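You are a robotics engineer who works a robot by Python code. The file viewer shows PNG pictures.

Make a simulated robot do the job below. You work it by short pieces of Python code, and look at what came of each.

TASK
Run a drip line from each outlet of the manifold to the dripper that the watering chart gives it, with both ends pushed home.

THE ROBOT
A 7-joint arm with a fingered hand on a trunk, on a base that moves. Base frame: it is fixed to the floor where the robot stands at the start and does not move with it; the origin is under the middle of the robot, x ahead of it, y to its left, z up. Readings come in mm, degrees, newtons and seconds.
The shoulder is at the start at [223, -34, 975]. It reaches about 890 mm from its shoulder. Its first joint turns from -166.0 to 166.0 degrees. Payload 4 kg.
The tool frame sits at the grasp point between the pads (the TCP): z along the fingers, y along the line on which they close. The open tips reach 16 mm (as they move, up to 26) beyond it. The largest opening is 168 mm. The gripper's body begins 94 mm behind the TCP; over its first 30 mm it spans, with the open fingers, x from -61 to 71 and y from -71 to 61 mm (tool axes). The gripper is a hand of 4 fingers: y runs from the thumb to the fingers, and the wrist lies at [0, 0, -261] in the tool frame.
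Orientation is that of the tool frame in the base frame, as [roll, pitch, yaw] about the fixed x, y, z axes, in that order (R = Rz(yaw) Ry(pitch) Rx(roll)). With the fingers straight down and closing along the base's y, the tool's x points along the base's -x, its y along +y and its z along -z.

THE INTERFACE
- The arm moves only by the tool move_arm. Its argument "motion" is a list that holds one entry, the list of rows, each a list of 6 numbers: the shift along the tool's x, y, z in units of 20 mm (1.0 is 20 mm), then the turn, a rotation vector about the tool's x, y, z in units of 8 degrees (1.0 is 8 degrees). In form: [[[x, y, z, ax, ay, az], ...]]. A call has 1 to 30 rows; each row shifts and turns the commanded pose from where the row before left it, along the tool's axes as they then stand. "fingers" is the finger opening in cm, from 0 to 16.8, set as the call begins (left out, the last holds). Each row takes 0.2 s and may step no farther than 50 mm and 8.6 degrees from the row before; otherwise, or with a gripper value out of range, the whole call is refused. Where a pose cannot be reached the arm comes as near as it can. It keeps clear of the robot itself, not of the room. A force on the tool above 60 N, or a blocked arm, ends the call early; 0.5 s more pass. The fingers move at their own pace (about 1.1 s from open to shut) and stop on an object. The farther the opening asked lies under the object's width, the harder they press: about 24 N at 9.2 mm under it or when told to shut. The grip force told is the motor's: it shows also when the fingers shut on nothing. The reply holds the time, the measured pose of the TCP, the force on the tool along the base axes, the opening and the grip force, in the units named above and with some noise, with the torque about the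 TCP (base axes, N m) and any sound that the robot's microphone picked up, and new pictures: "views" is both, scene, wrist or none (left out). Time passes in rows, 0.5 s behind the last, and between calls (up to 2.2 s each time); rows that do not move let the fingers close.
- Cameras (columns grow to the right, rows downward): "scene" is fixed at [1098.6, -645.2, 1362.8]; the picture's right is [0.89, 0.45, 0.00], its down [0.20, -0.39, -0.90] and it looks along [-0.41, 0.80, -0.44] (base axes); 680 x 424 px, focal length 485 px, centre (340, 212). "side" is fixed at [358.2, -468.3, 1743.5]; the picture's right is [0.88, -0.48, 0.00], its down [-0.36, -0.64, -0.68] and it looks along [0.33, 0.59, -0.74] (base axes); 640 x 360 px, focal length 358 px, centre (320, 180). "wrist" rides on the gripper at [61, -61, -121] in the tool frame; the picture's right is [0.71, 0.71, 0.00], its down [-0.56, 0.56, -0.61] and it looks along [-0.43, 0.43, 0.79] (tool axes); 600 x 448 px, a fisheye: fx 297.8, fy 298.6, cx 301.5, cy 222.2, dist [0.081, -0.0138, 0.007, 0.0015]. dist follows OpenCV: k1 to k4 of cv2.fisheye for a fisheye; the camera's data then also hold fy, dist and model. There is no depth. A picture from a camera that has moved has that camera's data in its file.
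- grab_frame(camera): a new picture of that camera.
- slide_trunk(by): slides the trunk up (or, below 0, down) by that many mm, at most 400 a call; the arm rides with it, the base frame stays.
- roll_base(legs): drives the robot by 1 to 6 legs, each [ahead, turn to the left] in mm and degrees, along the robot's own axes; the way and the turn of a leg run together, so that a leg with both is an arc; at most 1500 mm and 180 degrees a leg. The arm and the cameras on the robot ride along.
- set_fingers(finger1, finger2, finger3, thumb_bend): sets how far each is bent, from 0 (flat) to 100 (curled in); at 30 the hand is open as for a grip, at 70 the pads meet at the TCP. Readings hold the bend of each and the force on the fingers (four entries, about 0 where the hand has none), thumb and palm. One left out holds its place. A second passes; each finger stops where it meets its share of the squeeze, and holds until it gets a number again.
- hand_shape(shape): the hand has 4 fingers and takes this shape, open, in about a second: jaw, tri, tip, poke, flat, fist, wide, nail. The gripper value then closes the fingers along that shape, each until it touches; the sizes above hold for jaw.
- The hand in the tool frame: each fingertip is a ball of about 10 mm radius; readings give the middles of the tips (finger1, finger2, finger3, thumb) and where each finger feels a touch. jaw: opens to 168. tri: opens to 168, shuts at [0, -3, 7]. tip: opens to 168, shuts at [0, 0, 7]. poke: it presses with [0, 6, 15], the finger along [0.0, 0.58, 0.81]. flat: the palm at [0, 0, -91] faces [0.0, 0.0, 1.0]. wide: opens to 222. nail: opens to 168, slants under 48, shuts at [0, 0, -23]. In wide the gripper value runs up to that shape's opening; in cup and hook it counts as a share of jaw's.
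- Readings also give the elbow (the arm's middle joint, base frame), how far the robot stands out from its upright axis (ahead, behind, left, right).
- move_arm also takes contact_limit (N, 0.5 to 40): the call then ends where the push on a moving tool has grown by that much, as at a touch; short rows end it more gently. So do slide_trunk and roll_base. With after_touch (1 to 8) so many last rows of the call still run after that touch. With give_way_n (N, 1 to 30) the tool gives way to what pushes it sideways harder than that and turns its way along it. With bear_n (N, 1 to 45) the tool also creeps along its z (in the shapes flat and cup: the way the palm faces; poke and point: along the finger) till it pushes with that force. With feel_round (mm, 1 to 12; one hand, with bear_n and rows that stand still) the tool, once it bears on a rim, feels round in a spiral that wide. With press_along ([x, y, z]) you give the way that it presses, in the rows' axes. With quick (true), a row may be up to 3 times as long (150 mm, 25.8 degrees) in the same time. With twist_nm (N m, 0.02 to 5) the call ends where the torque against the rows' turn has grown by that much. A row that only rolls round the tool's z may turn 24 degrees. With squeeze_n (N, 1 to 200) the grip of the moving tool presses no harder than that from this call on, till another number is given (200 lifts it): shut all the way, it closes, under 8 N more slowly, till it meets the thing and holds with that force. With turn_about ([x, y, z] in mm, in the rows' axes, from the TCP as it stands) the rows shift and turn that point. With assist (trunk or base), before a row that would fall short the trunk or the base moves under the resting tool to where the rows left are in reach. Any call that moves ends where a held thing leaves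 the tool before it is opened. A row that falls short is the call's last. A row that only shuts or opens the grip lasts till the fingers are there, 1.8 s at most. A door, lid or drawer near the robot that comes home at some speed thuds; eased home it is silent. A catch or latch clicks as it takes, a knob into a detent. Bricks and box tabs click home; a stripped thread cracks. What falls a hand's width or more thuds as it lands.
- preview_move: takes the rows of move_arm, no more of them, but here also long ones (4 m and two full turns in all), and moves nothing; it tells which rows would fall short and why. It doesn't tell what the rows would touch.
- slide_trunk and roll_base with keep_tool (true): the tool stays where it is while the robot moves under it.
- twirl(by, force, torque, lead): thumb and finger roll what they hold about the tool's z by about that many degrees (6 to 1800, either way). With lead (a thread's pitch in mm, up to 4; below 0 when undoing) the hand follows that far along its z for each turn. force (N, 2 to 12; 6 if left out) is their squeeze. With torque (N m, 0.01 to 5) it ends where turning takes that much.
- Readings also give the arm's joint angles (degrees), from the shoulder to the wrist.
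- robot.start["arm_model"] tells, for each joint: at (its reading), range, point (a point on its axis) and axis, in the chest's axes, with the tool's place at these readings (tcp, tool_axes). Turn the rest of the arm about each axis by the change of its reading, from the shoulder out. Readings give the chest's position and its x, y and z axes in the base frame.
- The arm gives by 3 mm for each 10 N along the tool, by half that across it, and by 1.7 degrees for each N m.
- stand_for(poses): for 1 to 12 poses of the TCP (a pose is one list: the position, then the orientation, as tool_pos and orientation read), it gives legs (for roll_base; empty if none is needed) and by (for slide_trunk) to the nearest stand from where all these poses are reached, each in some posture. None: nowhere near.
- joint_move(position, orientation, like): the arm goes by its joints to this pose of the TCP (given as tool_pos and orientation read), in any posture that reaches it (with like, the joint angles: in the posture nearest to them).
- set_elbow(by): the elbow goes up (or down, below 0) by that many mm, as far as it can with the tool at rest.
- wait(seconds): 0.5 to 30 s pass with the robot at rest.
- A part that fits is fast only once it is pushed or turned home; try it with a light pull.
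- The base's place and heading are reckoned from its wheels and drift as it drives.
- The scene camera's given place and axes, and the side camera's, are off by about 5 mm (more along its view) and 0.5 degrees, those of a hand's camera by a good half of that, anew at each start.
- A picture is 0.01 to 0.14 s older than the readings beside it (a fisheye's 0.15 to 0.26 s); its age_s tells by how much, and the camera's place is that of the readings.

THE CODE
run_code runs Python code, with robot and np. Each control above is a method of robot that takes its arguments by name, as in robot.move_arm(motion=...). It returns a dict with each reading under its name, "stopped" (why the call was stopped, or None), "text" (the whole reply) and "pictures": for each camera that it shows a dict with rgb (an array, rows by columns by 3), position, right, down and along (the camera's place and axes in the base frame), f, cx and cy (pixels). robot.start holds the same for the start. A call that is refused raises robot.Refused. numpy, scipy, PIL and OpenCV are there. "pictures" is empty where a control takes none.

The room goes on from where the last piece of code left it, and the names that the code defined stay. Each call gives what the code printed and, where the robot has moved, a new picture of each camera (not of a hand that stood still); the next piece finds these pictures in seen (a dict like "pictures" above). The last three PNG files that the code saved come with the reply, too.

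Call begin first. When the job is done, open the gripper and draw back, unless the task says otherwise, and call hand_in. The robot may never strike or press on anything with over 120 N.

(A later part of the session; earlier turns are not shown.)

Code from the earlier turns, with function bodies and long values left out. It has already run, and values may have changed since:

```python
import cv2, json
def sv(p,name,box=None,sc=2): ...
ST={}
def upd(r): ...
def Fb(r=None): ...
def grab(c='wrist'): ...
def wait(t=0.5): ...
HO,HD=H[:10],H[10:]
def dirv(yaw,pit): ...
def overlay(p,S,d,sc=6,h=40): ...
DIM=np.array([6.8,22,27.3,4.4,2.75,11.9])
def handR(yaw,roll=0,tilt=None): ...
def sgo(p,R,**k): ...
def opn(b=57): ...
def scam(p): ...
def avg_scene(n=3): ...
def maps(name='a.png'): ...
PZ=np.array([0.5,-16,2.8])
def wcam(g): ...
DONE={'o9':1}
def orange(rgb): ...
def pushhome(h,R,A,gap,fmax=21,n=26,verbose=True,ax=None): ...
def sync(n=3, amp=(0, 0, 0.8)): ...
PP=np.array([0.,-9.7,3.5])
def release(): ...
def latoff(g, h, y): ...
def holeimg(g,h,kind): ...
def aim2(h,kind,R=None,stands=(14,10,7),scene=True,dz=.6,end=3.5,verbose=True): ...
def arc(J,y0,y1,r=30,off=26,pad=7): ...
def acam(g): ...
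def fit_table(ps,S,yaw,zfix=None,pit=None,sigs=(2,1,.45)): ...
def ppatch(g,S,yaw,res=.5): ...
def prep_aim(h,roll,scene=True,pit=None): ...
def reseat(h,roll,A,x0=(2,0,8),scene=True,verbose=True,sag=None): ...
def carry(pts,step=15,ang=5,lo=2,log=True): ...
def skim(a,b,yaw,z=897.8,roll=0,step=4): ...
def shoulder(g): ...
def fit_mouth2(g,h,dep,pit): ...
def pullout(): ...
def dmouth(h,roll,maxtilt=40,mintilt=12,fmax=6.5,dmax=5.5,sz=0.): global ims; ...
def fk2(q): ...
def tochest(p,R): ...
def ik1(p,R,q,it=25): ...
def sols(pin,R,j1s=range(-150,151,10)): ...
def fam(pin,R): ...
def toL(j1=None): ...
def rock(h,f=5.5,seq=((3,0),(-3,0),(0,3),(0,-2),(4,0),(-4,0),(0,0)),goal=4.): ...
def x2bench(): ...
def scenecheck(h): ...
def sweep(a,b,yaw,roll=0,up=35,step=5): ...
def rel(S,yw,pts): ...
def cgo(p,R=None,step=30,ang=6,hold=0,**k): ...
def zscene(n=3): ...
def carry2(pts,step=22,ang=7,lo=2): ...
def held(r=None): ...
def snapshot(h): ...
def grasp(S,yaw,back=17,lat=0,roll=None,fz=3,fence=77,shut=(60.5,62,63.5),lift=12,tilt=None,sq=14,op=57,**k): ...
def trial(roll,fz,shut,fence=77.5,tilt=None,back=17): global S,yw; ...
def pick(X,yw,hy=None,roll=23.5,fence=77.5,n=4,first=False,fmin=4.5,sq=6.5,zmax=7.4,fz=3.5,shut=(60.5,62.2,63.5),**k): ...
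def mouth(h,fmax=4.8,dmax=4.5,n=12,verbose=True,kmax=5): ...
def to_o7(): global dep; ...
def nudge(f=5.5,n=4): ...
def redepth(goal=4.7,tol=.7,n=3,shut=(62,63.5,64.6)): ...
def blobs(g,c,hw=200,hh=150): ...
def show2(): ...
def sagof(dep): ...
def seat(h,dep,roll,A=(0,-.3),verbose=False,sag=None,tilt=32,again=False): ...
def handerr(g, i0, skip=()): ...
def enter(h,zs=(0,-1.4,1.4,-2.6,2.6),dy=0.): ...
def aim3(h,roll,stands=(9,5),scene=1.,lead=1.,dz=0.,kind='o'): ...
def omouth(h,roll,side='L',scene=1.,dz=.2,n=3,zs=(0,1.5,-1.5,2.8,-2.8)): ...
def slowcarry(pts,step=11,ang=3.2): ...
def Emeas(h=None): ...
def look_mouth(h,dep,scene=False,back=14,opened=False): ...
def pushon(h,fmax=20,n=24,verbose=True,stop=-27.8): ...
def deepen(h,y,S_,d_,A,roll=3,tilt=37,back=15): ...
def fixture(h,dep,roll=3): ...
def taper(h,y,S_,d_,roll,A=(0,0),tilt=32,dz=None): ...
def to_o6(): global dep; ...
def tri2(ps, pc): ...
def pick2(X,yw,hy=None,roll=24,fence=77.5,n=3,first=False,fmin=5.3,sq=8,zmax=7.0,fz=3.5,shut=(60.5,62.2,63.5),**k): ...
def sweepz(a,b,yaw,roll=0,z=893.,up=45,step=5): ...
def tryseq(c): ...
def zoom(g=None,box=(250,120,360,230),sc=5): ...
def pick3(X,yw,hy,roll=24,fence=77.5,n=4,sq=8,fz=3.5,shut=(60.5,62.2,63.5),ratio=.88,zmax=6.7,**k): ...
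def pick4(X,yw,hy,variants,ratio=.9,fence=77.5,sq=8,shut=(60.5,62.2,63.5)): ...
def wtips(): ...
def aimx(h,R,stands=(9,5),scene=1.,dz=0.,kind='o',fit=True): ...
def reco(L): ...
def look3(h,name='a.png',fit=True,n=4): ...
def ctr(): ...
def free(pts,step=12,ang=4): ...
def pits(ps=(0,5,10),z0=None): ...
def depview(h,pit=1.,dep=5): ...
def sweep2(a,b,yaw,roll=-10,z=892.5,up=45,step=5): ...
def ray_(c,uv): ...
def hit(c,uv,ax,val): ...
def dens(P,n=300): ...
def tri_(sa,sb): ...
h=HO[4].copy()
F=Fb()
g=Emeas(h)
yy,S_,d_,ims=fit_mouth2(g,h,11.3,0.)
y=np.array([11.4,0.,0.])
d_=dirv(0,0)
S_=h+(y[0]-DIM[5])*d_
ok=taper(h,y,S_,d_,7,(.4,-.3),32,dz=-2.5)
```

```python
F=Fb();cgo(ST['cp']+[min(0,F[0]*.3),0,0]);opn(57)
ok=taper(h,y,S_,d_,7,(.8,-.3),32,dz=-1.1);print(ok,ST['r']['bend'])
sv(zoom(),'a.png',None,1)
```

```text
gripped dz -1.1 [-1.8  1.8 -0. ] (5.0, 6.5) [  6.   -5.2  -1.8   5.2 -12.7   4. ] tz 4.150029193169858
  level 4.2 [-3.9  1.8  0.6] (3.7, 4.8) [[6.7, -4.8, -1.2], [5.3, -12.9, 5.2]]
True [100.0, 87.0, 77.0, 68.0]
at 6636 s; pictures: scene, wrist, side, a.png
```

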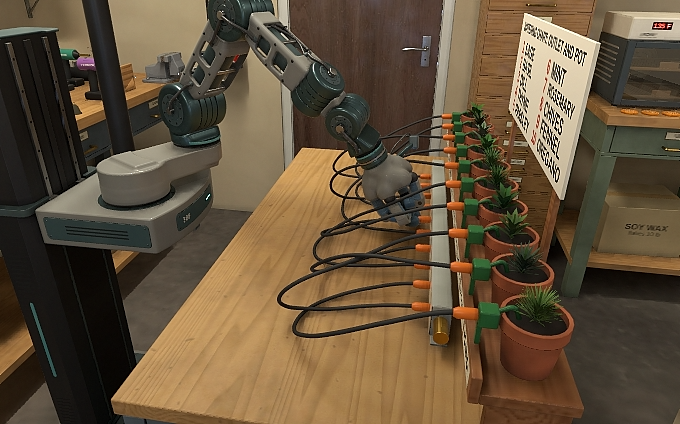

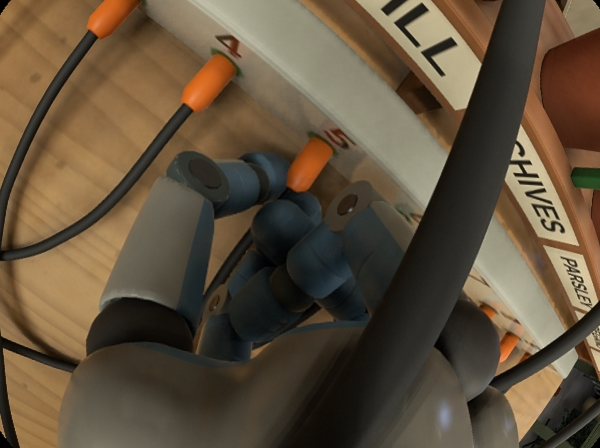

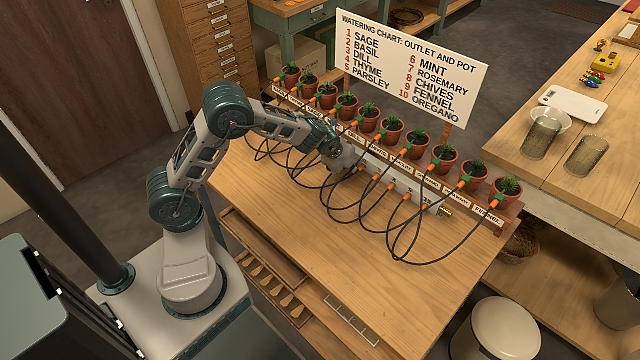

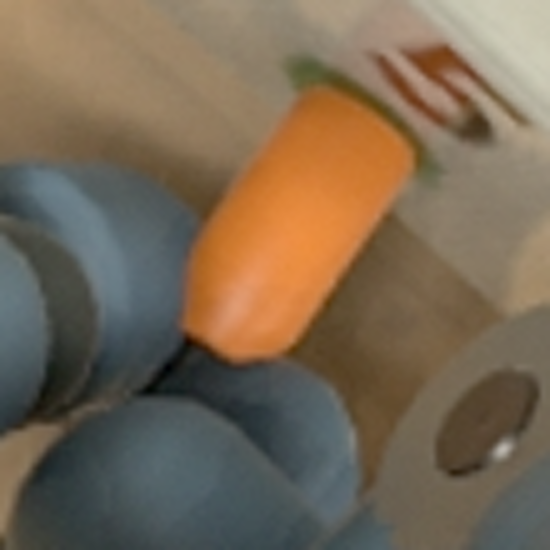

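```python
cgo(ST['cp']+[0,.5,0],hold=1)
L=pushon(h,fmax=21,verbose=True,stop=-26.5);g=grab();sv(np.hstack([overlay(wcam(g),h,dirv(0,0),6,45),cv2.resize(zoom(g),(540,540))]),'a.png',None,1)
```

```text
[-31.4  -1.3  -4.1] F [-6.6  1.5 -0.2] (5.2, 6.3) [ 5.4 -8.7 -0. ] []
   [-32.7  -0.2  -4.7] F [-11.8   1.7   0.2] (7.0, 8.3) [ 5.6 -9.   2.1] []
   [-31.   -1.   -3.5] F [-14.2   1.4  -0. ] (7.4, 8.5) [ 5.5 -9.8  1.1] []
   [-30.7  -0.7  -4.6] F [-17.4   1.8   0. ] (9.6, 11.1) [ 4.8 -9.8  1.4] []
   [-31.    0.2  -6.2] F [-19.    1.2   1. ] (11.0, 10.1) [  4.2 -10.2   0. ] []
   [-29.4  -0.2  -5.1] F [-20.   -0.4   0.2] (11.7, 11.5) [  4.4 -10.3   0.4] []
   [-29.4  -0.2  -4.9] F [-21.2   0.7   0.1] (12.2, 12.8) [ 4.8 -9.9  0.4] []
   [-29.4  -0.3  -5.1] F [-21.9   1.3   0. ] (11.5, 12.7) [ 4.4 -9.4 -0.3] []
   [-29.3  -0.3  -5.3] F [-21.    1.    0.5] (12.1, 11.7) [  5.  -10.1  -0.1] []
   [-29.4  -0.2  -5. ] F [-20.6  -0.6  -0.3] (12.7, 12.5) [  4.2 -10.1  -0.2] []
  end: at [-29.4  -0.2  -5.1] F [-21.2   0.6   0.1] steps 10 from -31.4 touch [[4.8, -6.0, -3.2], [3.6, -14.1, 2.9]] (12.7, 12.5)
at 6645 s; pictures: scene, wrist, side, a.png
```

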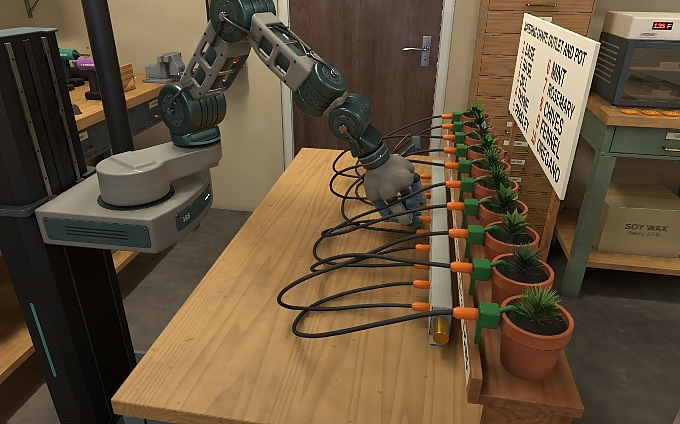

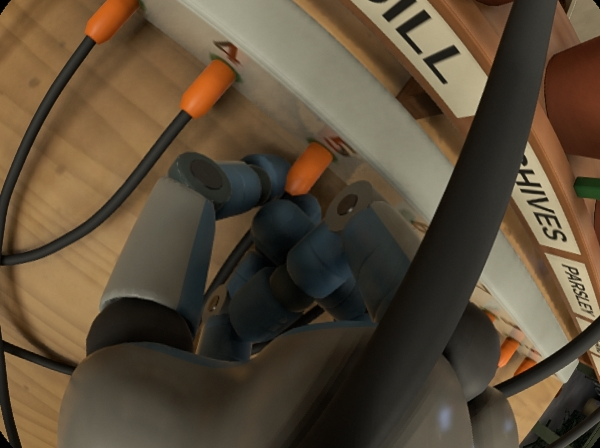

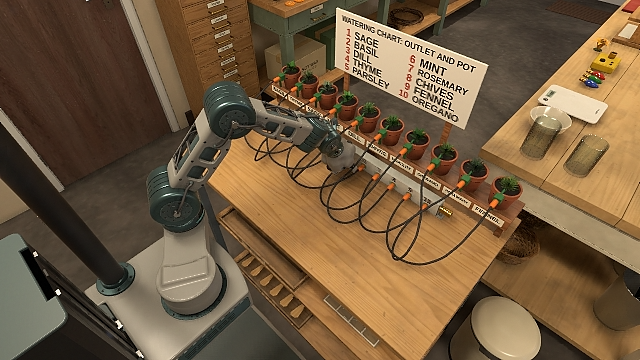

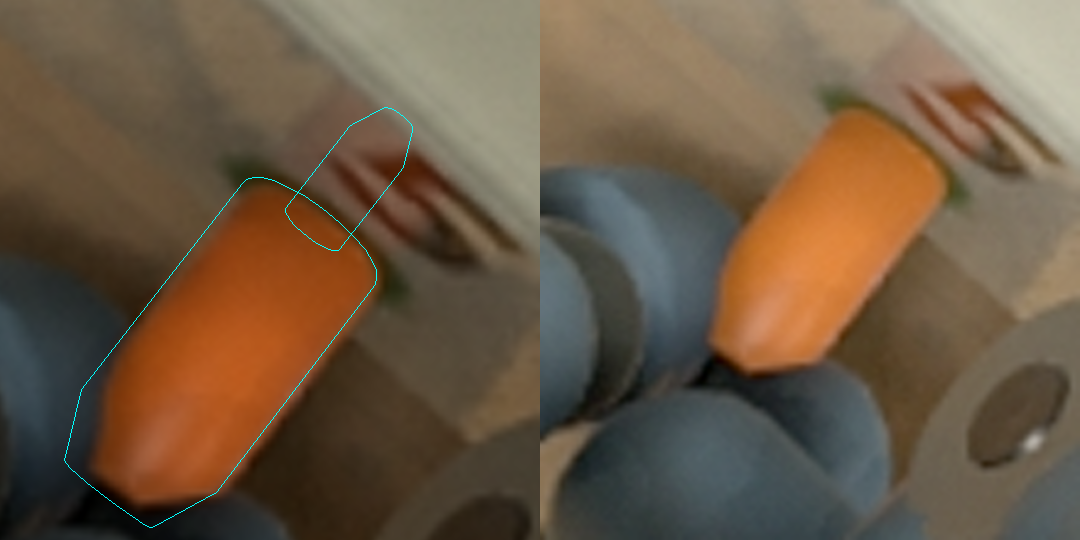

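```python
DONE['o5']=True
F=Fb();cgo(ST['cp']+[F[0]*.42,0,0],step=4,hold=1);opn(57);cgo(ST['cp']+ST['cR']@[0,2,0]+[-2,0,0])
r=cgo(ST['cp']+[-8,0,0]+ST['cR']@[0,0,-22],step=6);print(r['stopped'],Fb(),ST['p']+ST['R']@PZ)
upd(robot.set_fingers(thumb_bend=65))
free([([840,-8,926],0,7,31),([840,5,934],0,5,30)],step=6,ang=2.5)
sv(grab('scene'),'a.png',(310,100,480,270),5)
```

```text
None [ 0.8 -0.8  0.3] [855.5  -9.  918.5]
  f [840, -8, 926] [ 1.4 -0.7 -0.1] [0.0, 0.0, 0.0, 0.0, 0.1, 0.0] None
  f [840, 5, 934] [ 1.  -0.6 -0.3] [0.0, 0.0, 0.1, 0.0, 0.0, 0.1] None
at 6653 s; pictures: scene, wrist, side, a.png
```

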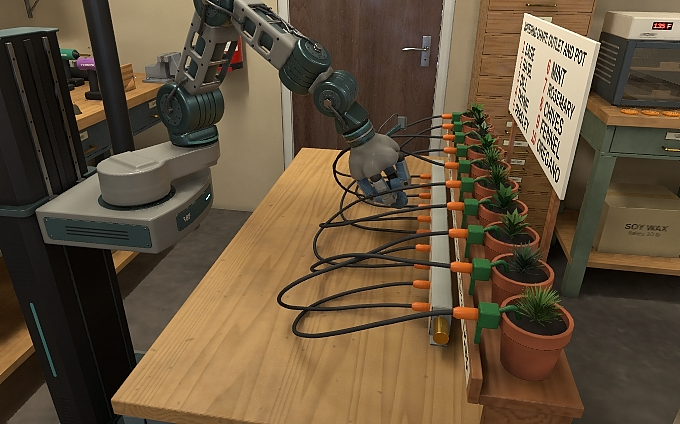

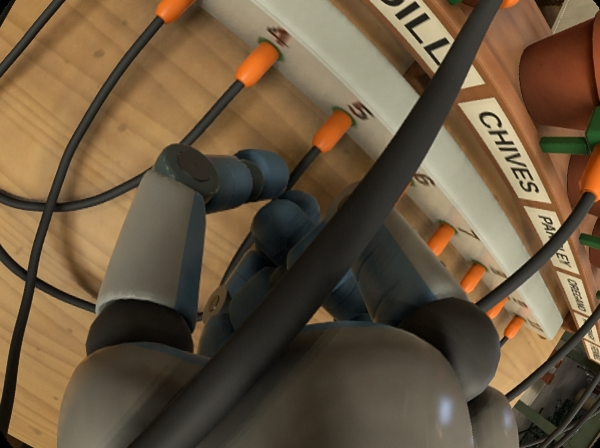

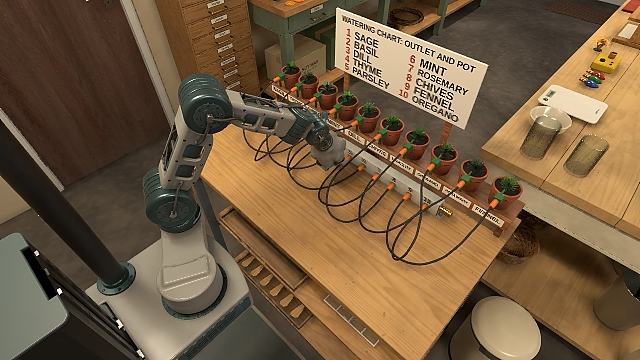

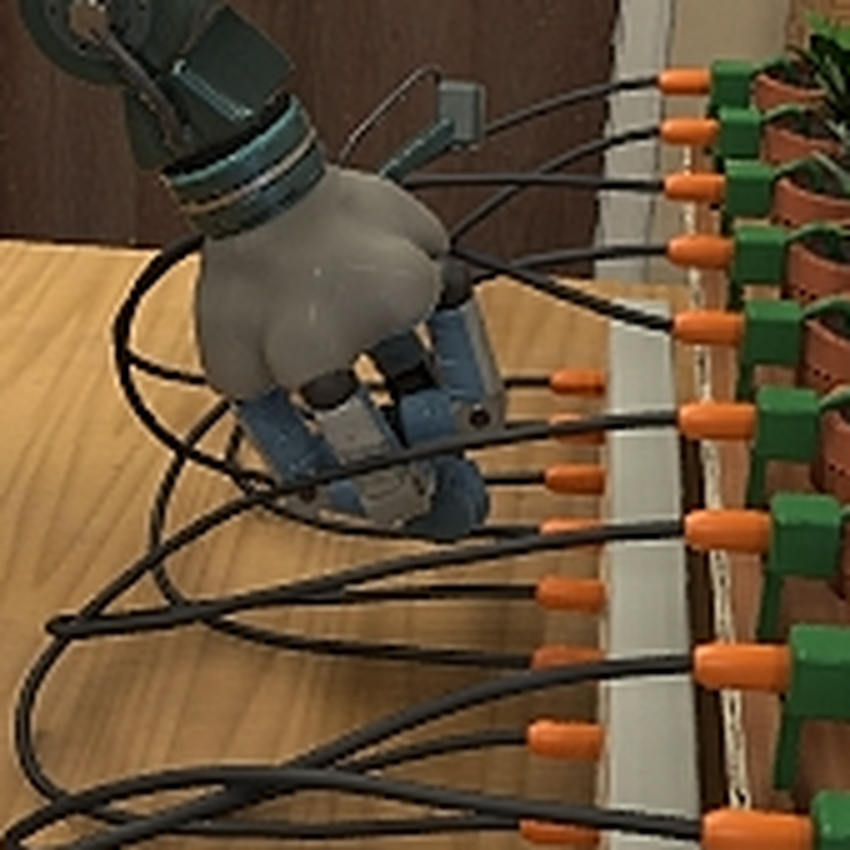

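```python
free([([822,-12,932],0,2,20),([808,-32,932],0,-4,12)],step=6,ang=2.5)
sv(grab('scene'),'a.png',(310,100,480,270),5)
```

```text
f [822, -12, 932] [ 0.   0.5 -0.4] [0.0, 0.0, 0.0, 0.1, 0.0, 0.0] None
  f [808, -32, 932] [ 0.5 -0.   0.1] [0.0, 0.0, 0.0, 0.1, 0.1, 0.0] None
at 6656 s; pictures: scene, wrist, side, a.png
```

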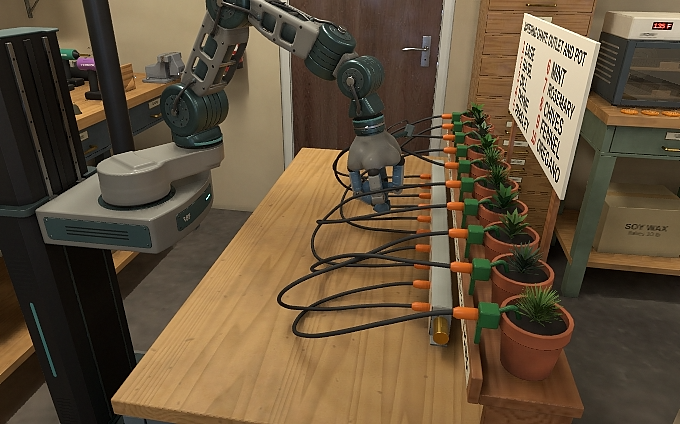

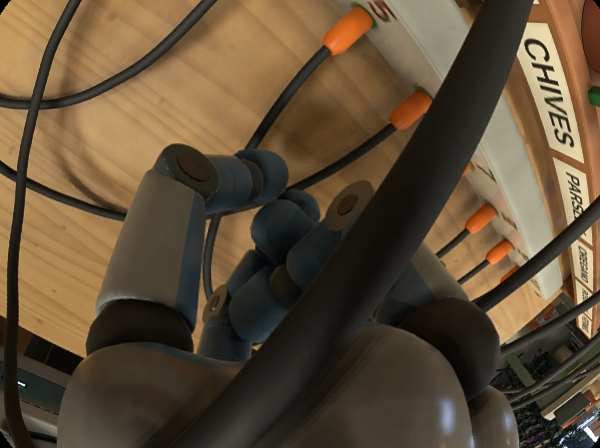

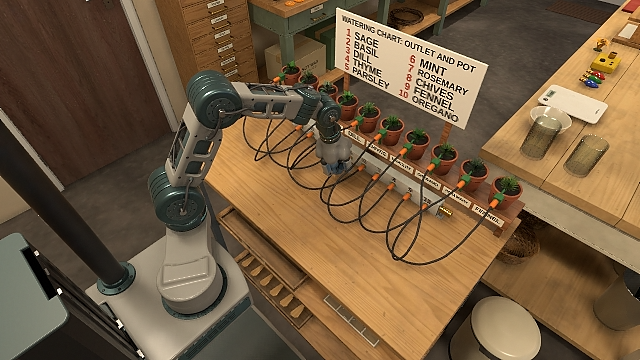

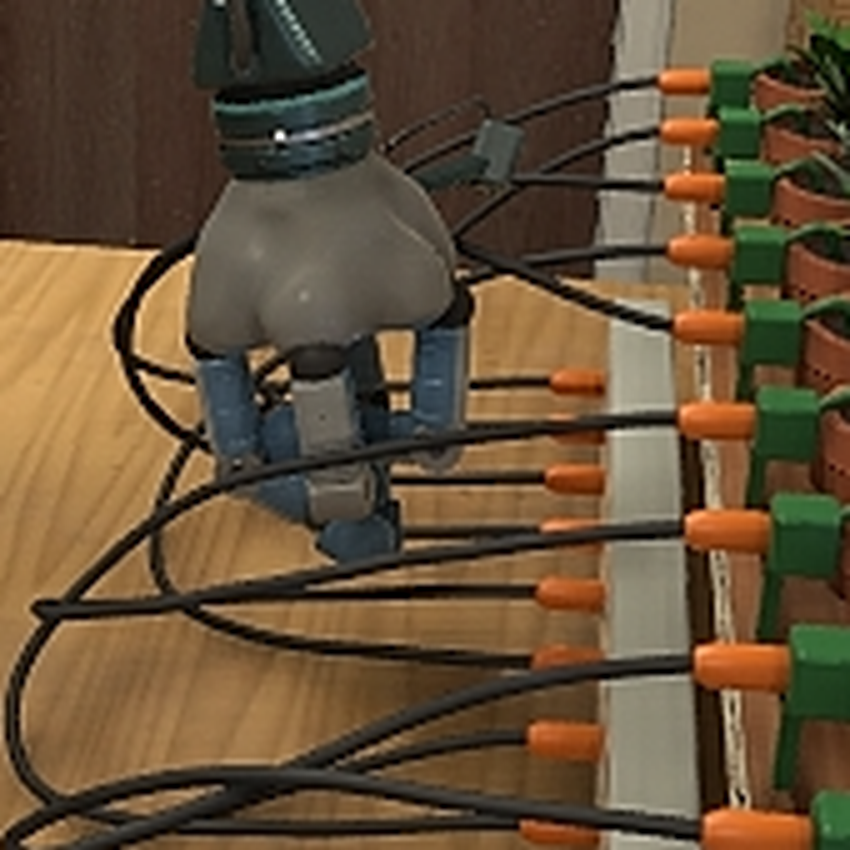

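```python
free([([806,-42,950],0,-5,10),([806,-58,962],0,-3,8)],step=5,ang=2.5)
sv(grab('scene'),'a.png',(310,100,480,270),5)
```

```text
f [806, -42, 950] [ 0.1  0.9 -1. ] [0.1, 0.1, 0.0, 0.0, 0.0, 0.1] None
  f [806, -58, 962] [1.  0.3 0.5] [0.0, 0.1, 0.0, 0.0, 0.0, 0.1] None
at 6659 s; pictures: scene, wrist, side, a.png
```

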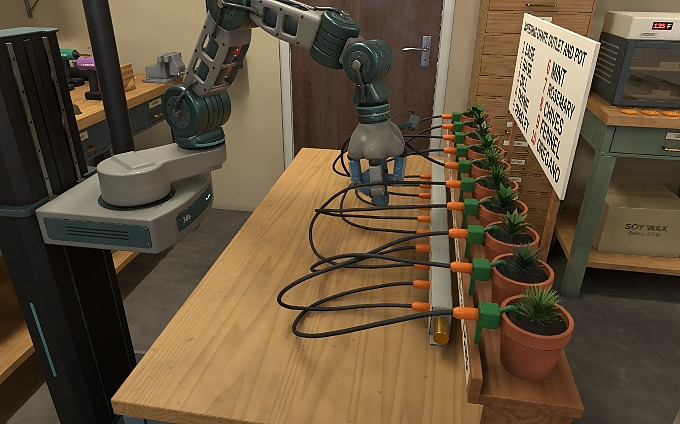

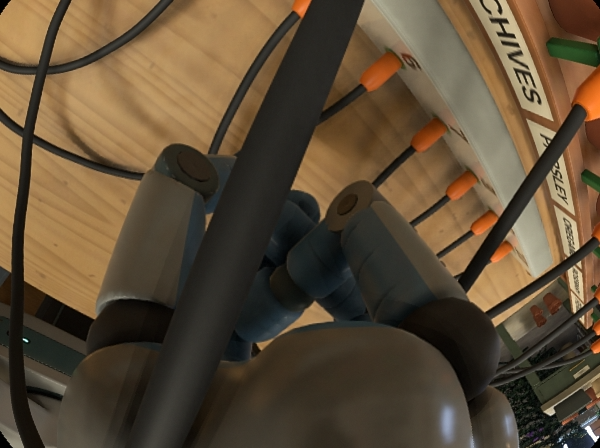

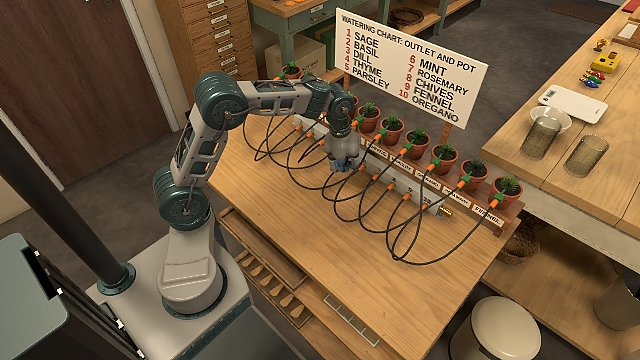

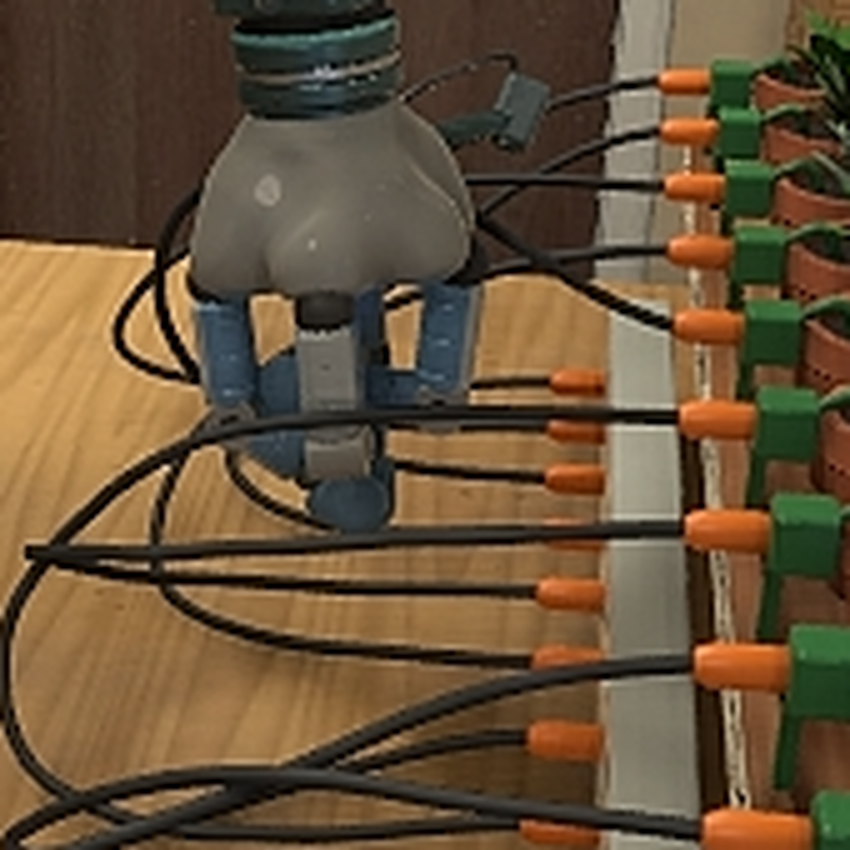

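```python
free([([806,-76,958],0,-8,8),([806,-92,956],0,-10,8)],step=5,ang=2.5)
sv(grab('scene'),'a.png',(310,100,480,270),5)
```

```text
f [806, -76, 958] [ 0.9 -0.8 -0.7] [0.0, 0.0, 0.1, 0.0, 0.0, 0.0] None
  f [806, -92, 956] [ 1.  -0.9  0. ] [0.0, 0.1, 0.1, 0.0, 0.0, 0.0] None
at 6661 s; pictures: scene, wrist, side, a.png
```

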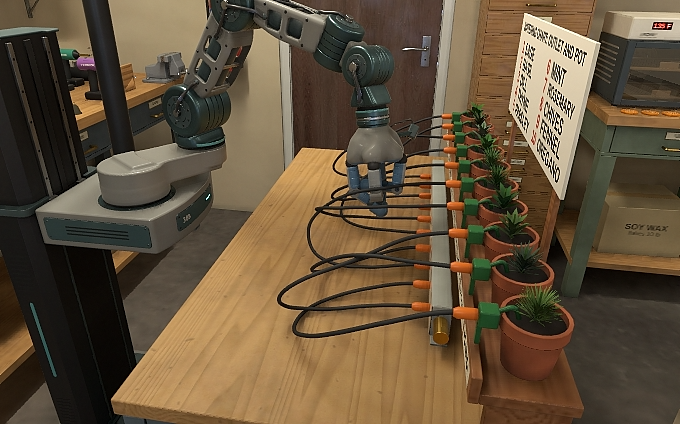

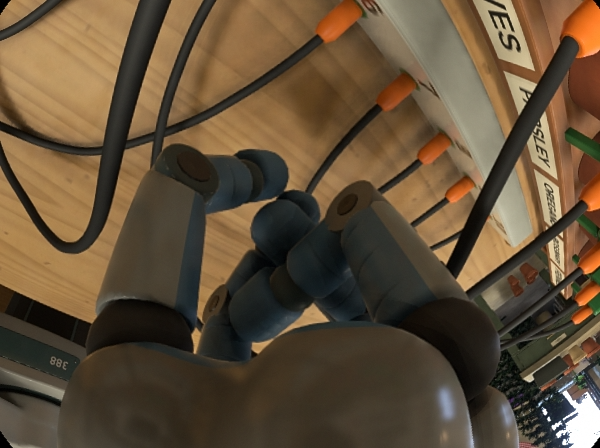

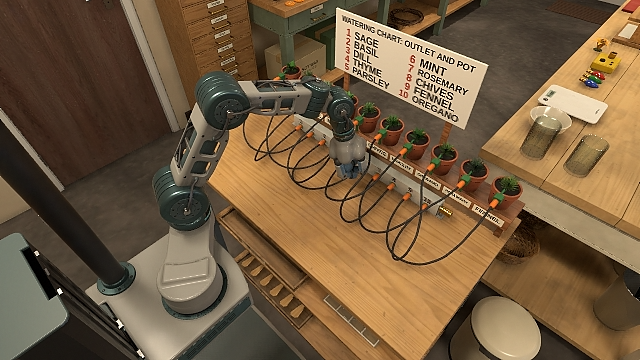

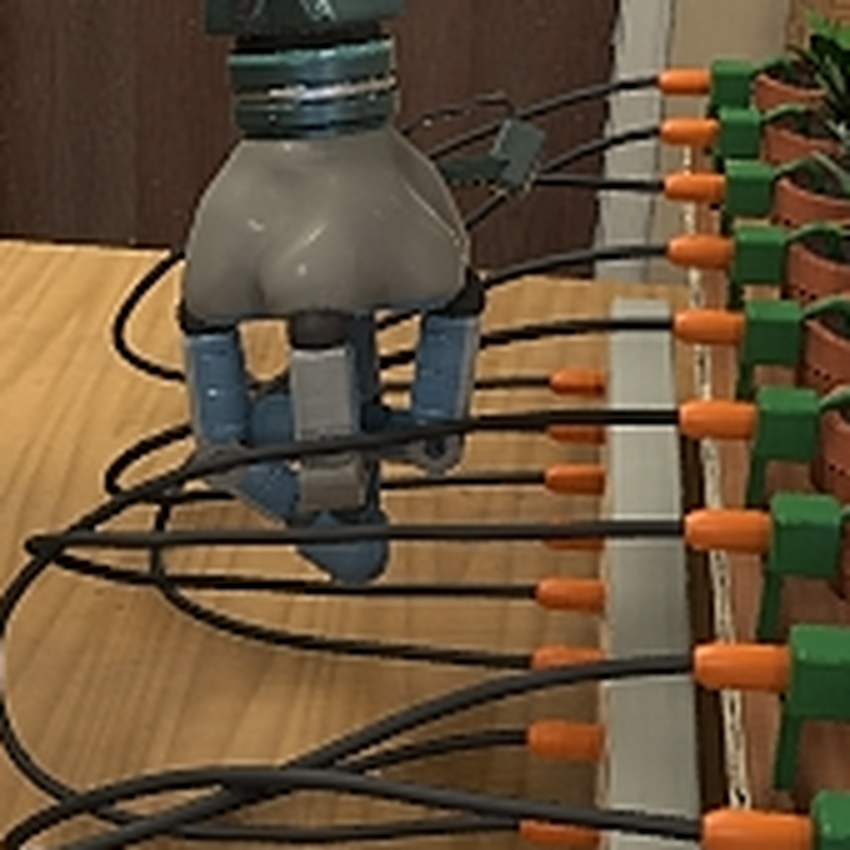

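```python
free([([806,-66,972],0,8,8),([806,-50,995],0,16,8)],step=5,ang=2.5)
sv(grab('scene'),'a.png',(310,80,480,250),5)
```

```text
f [806, -66, 972] [-0.7  0.2  0. ] [0.0, 0.0, 0.1, 0.0, 0.1, 0.1] None
  f [806, -50, 995] [-0.2  1.   0.5] [0.0, 0.0, 0.0, 0.0, 0.1, 0.1] None
at 6665 s; pictures: scene, wrist, side, a.png
```

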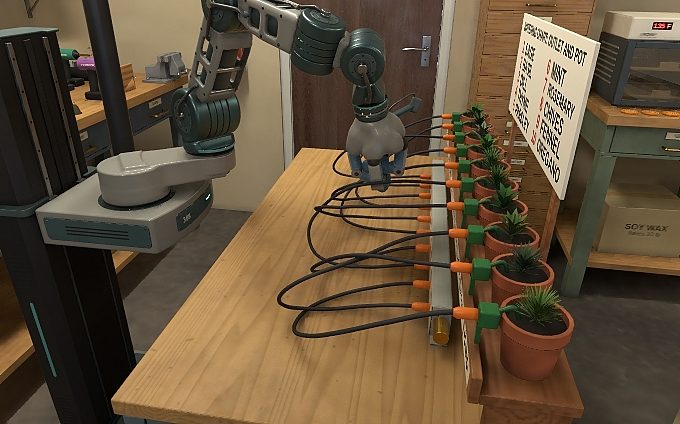

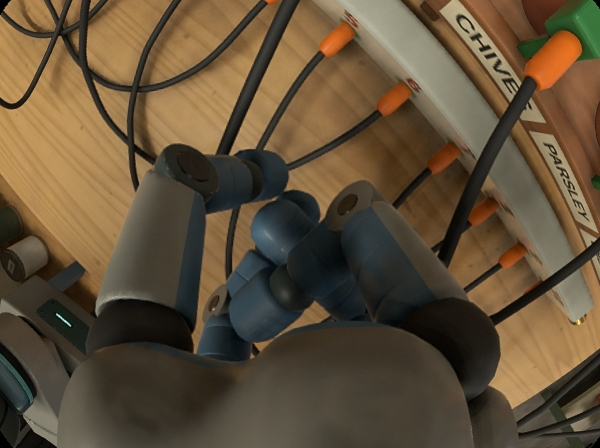

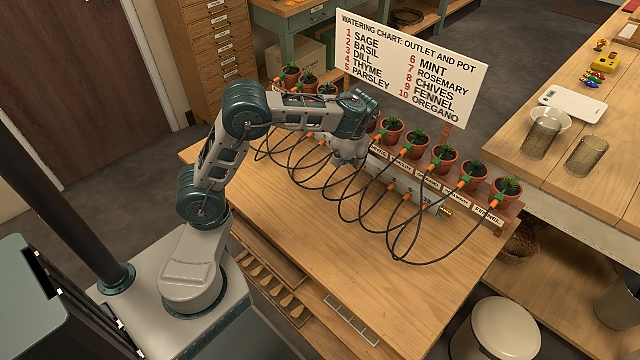

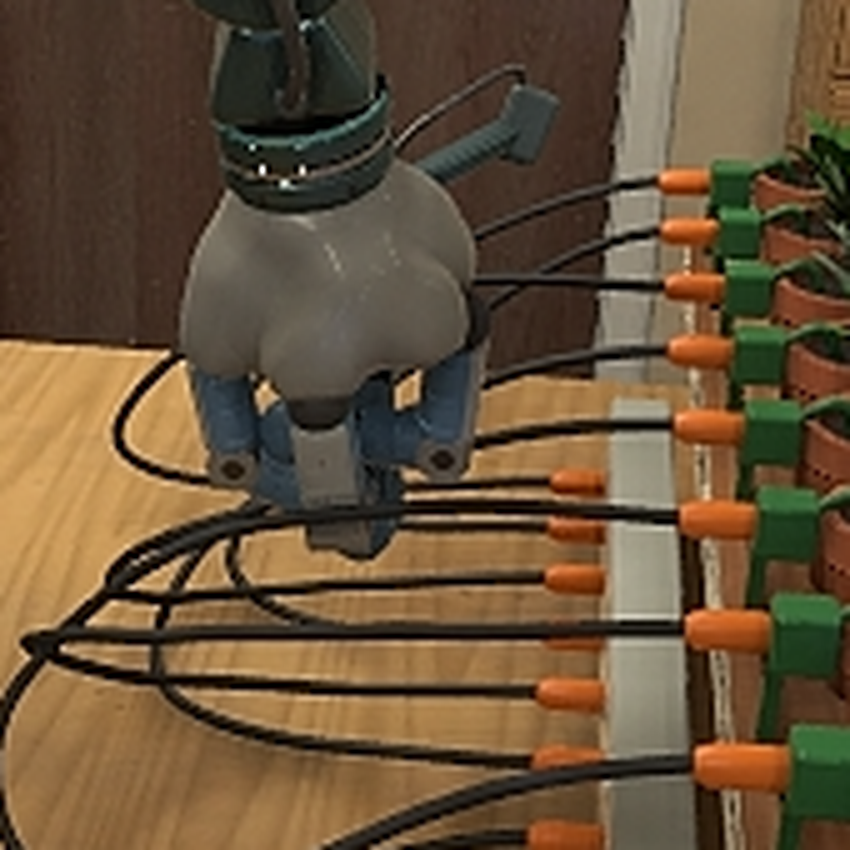

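```python
free([([806,-22,1015],0,18,8),([806,5,1035],0,18,10)],step=5,ang=2.5)
sv(grab('scene'),'a.png',(310,60,480,230),5)
```

```text
f [806, -22, 1015] [-0.5  0.5 -1.4] [0.0, 0.0, 0.1, 0.0, 0.0, 0.0] None
  f [806, 5, 1035] [ 0.1 -0.3  0.2] [0.1, 0.0, 0.0, 0.0, 0.0, 0.0] None
at 6668 s; pictures: scene, wrist, side, a.png
```

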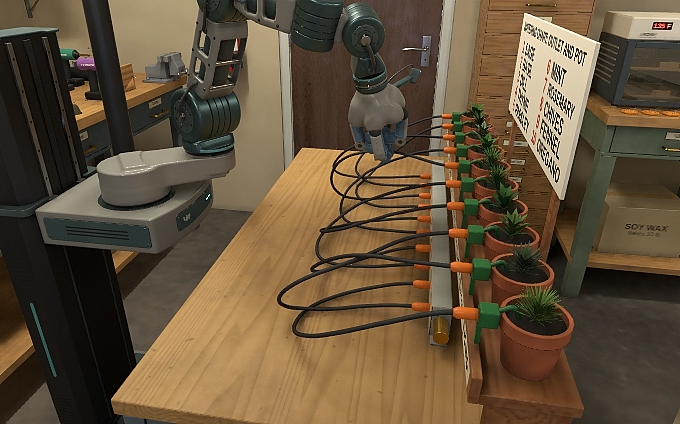

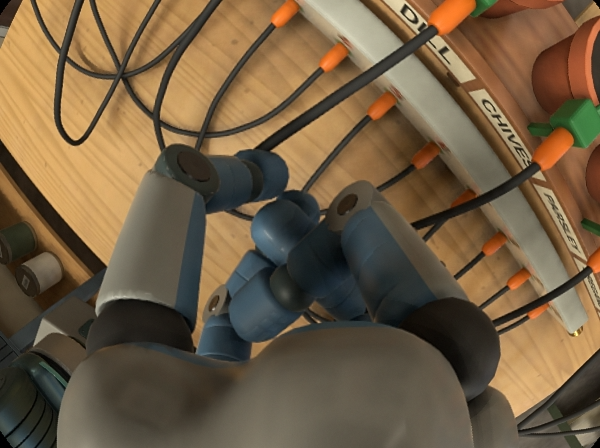

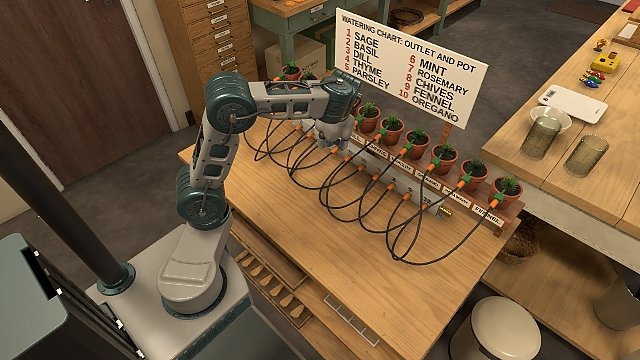

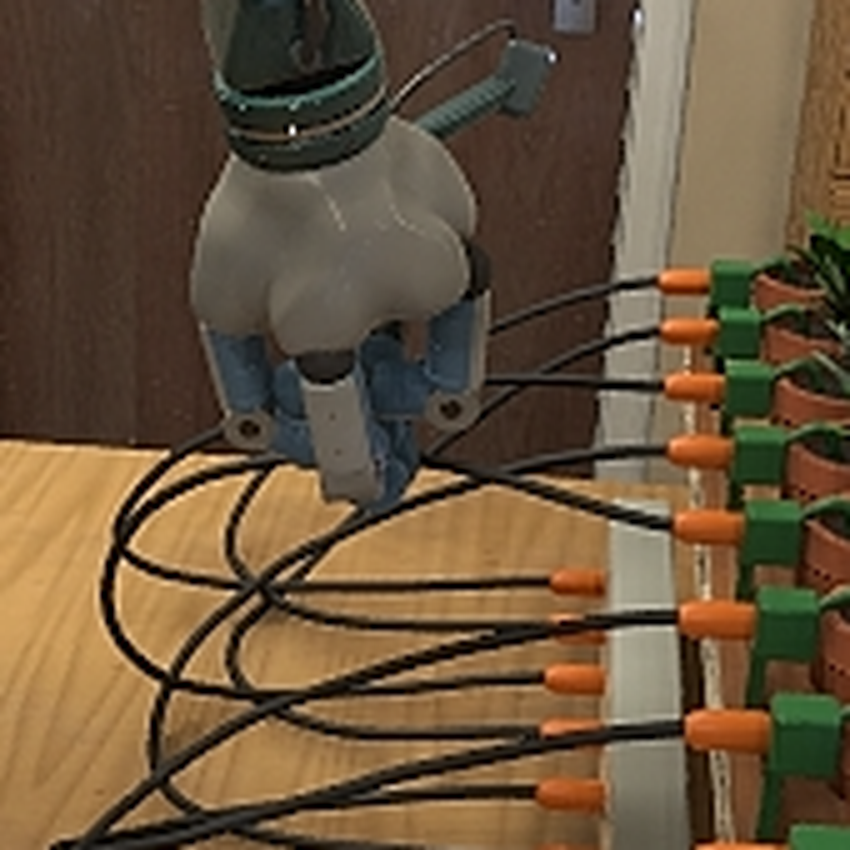

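```python
free([([806,-28,1036],0,16,10),([806,-50,1042],0,14,12),([800,-45,1075],0,14,15)],step=6,ang=2.5)
sv(grab('scene'),'a.png',(310,60,480,230),5)
```

```text
f [806, -28, 1036] [-0.5 -0.3 -0.3] [0.0, 0.0, 0.1, 0.0, 0.1, 0.0] None
  f [806, -50, 1042] [-0.8 -0.1  0. ] [0.0, 0.0, 0.0, 0.0, 0.1, 0.0] None
  f [800, -45, 1075] [0.3 0.2 0. ] [0.0, 0.1, 0.0, 0.0, 0.1, 0.1] None
at 6673 s; pictures: scene, wrist, side, a.png
```

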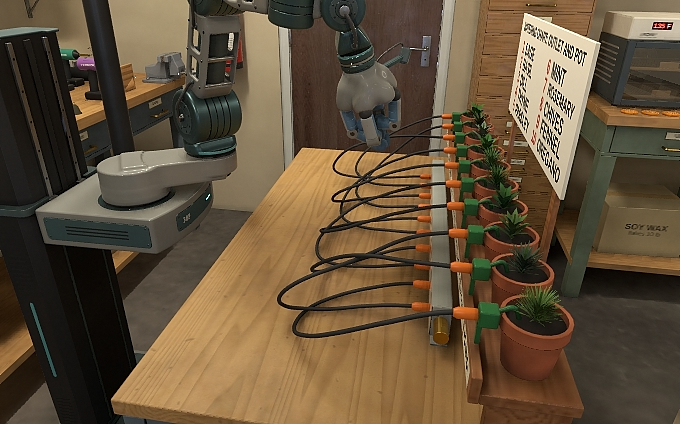

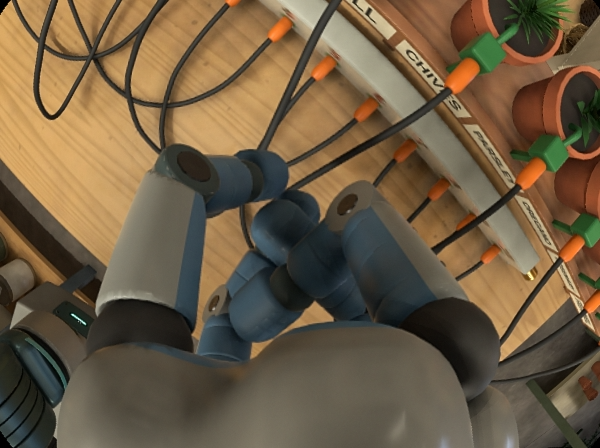

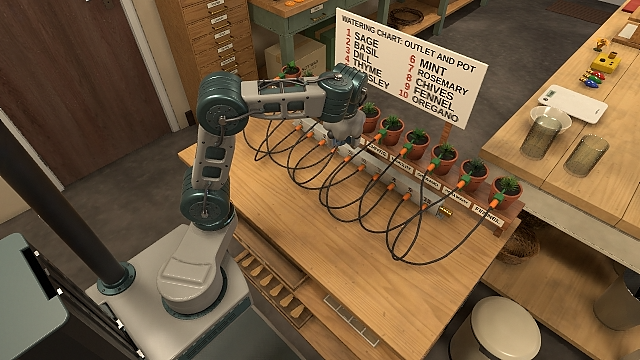

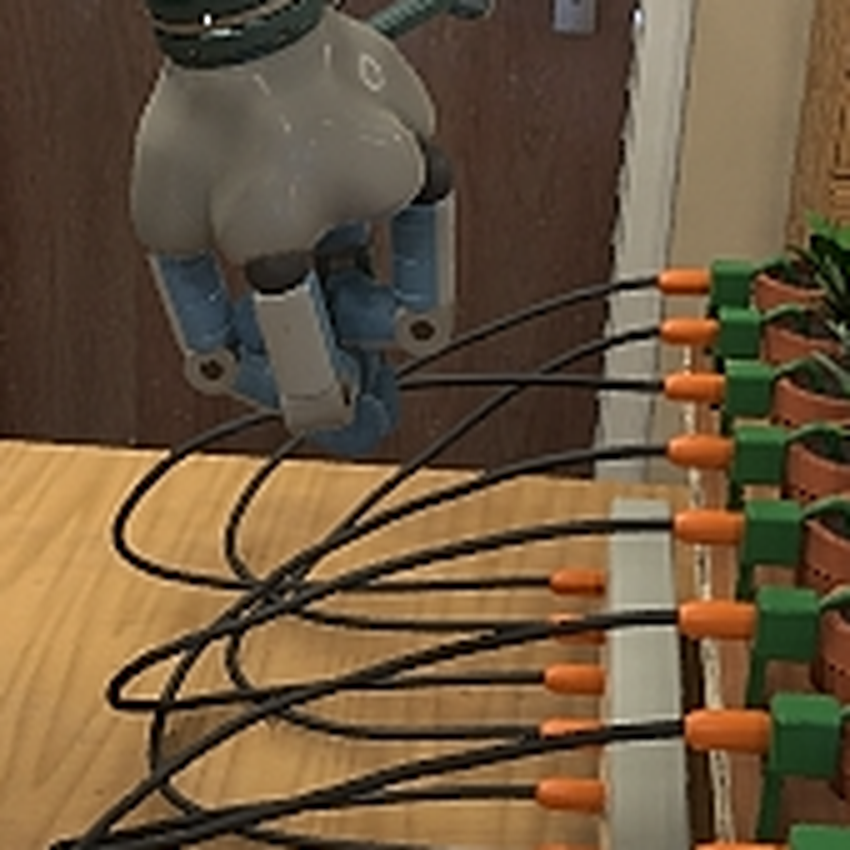

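```python
sgo([760,0,1130],handR(10,15));sgo([760,420,1130],handR(10,15));wait(1);_,Ss=maps('b.png')
Cs=scam(avg_scene(6))
def tile(q,nm):
    d=np.linalg.norm(q-Cs['position']);hh=int(round(14*1100/d));im=cv2.resize(overlay(Cs,q,dirv(0,0),12,hh),(240,240),interpolation=cv2.INTER_AREA)[40:200].copy();cv2.putText(im,nm,(4,16),0,.55,(255,255,255),1);return im
T=[tile(HO[i],'o%d'%(i+1)) for i in range(10)]+[tile(HD[i],'d%d'%(i+1)) for i in range(10)]
sv(np.vstack([np.hstack(T[i:i+5]) for i in range(0,20,5)]),'a.png',None,1.15)
```

```text
at 6678 s; pictures: scene, wrist, side, b.png, a.png
```

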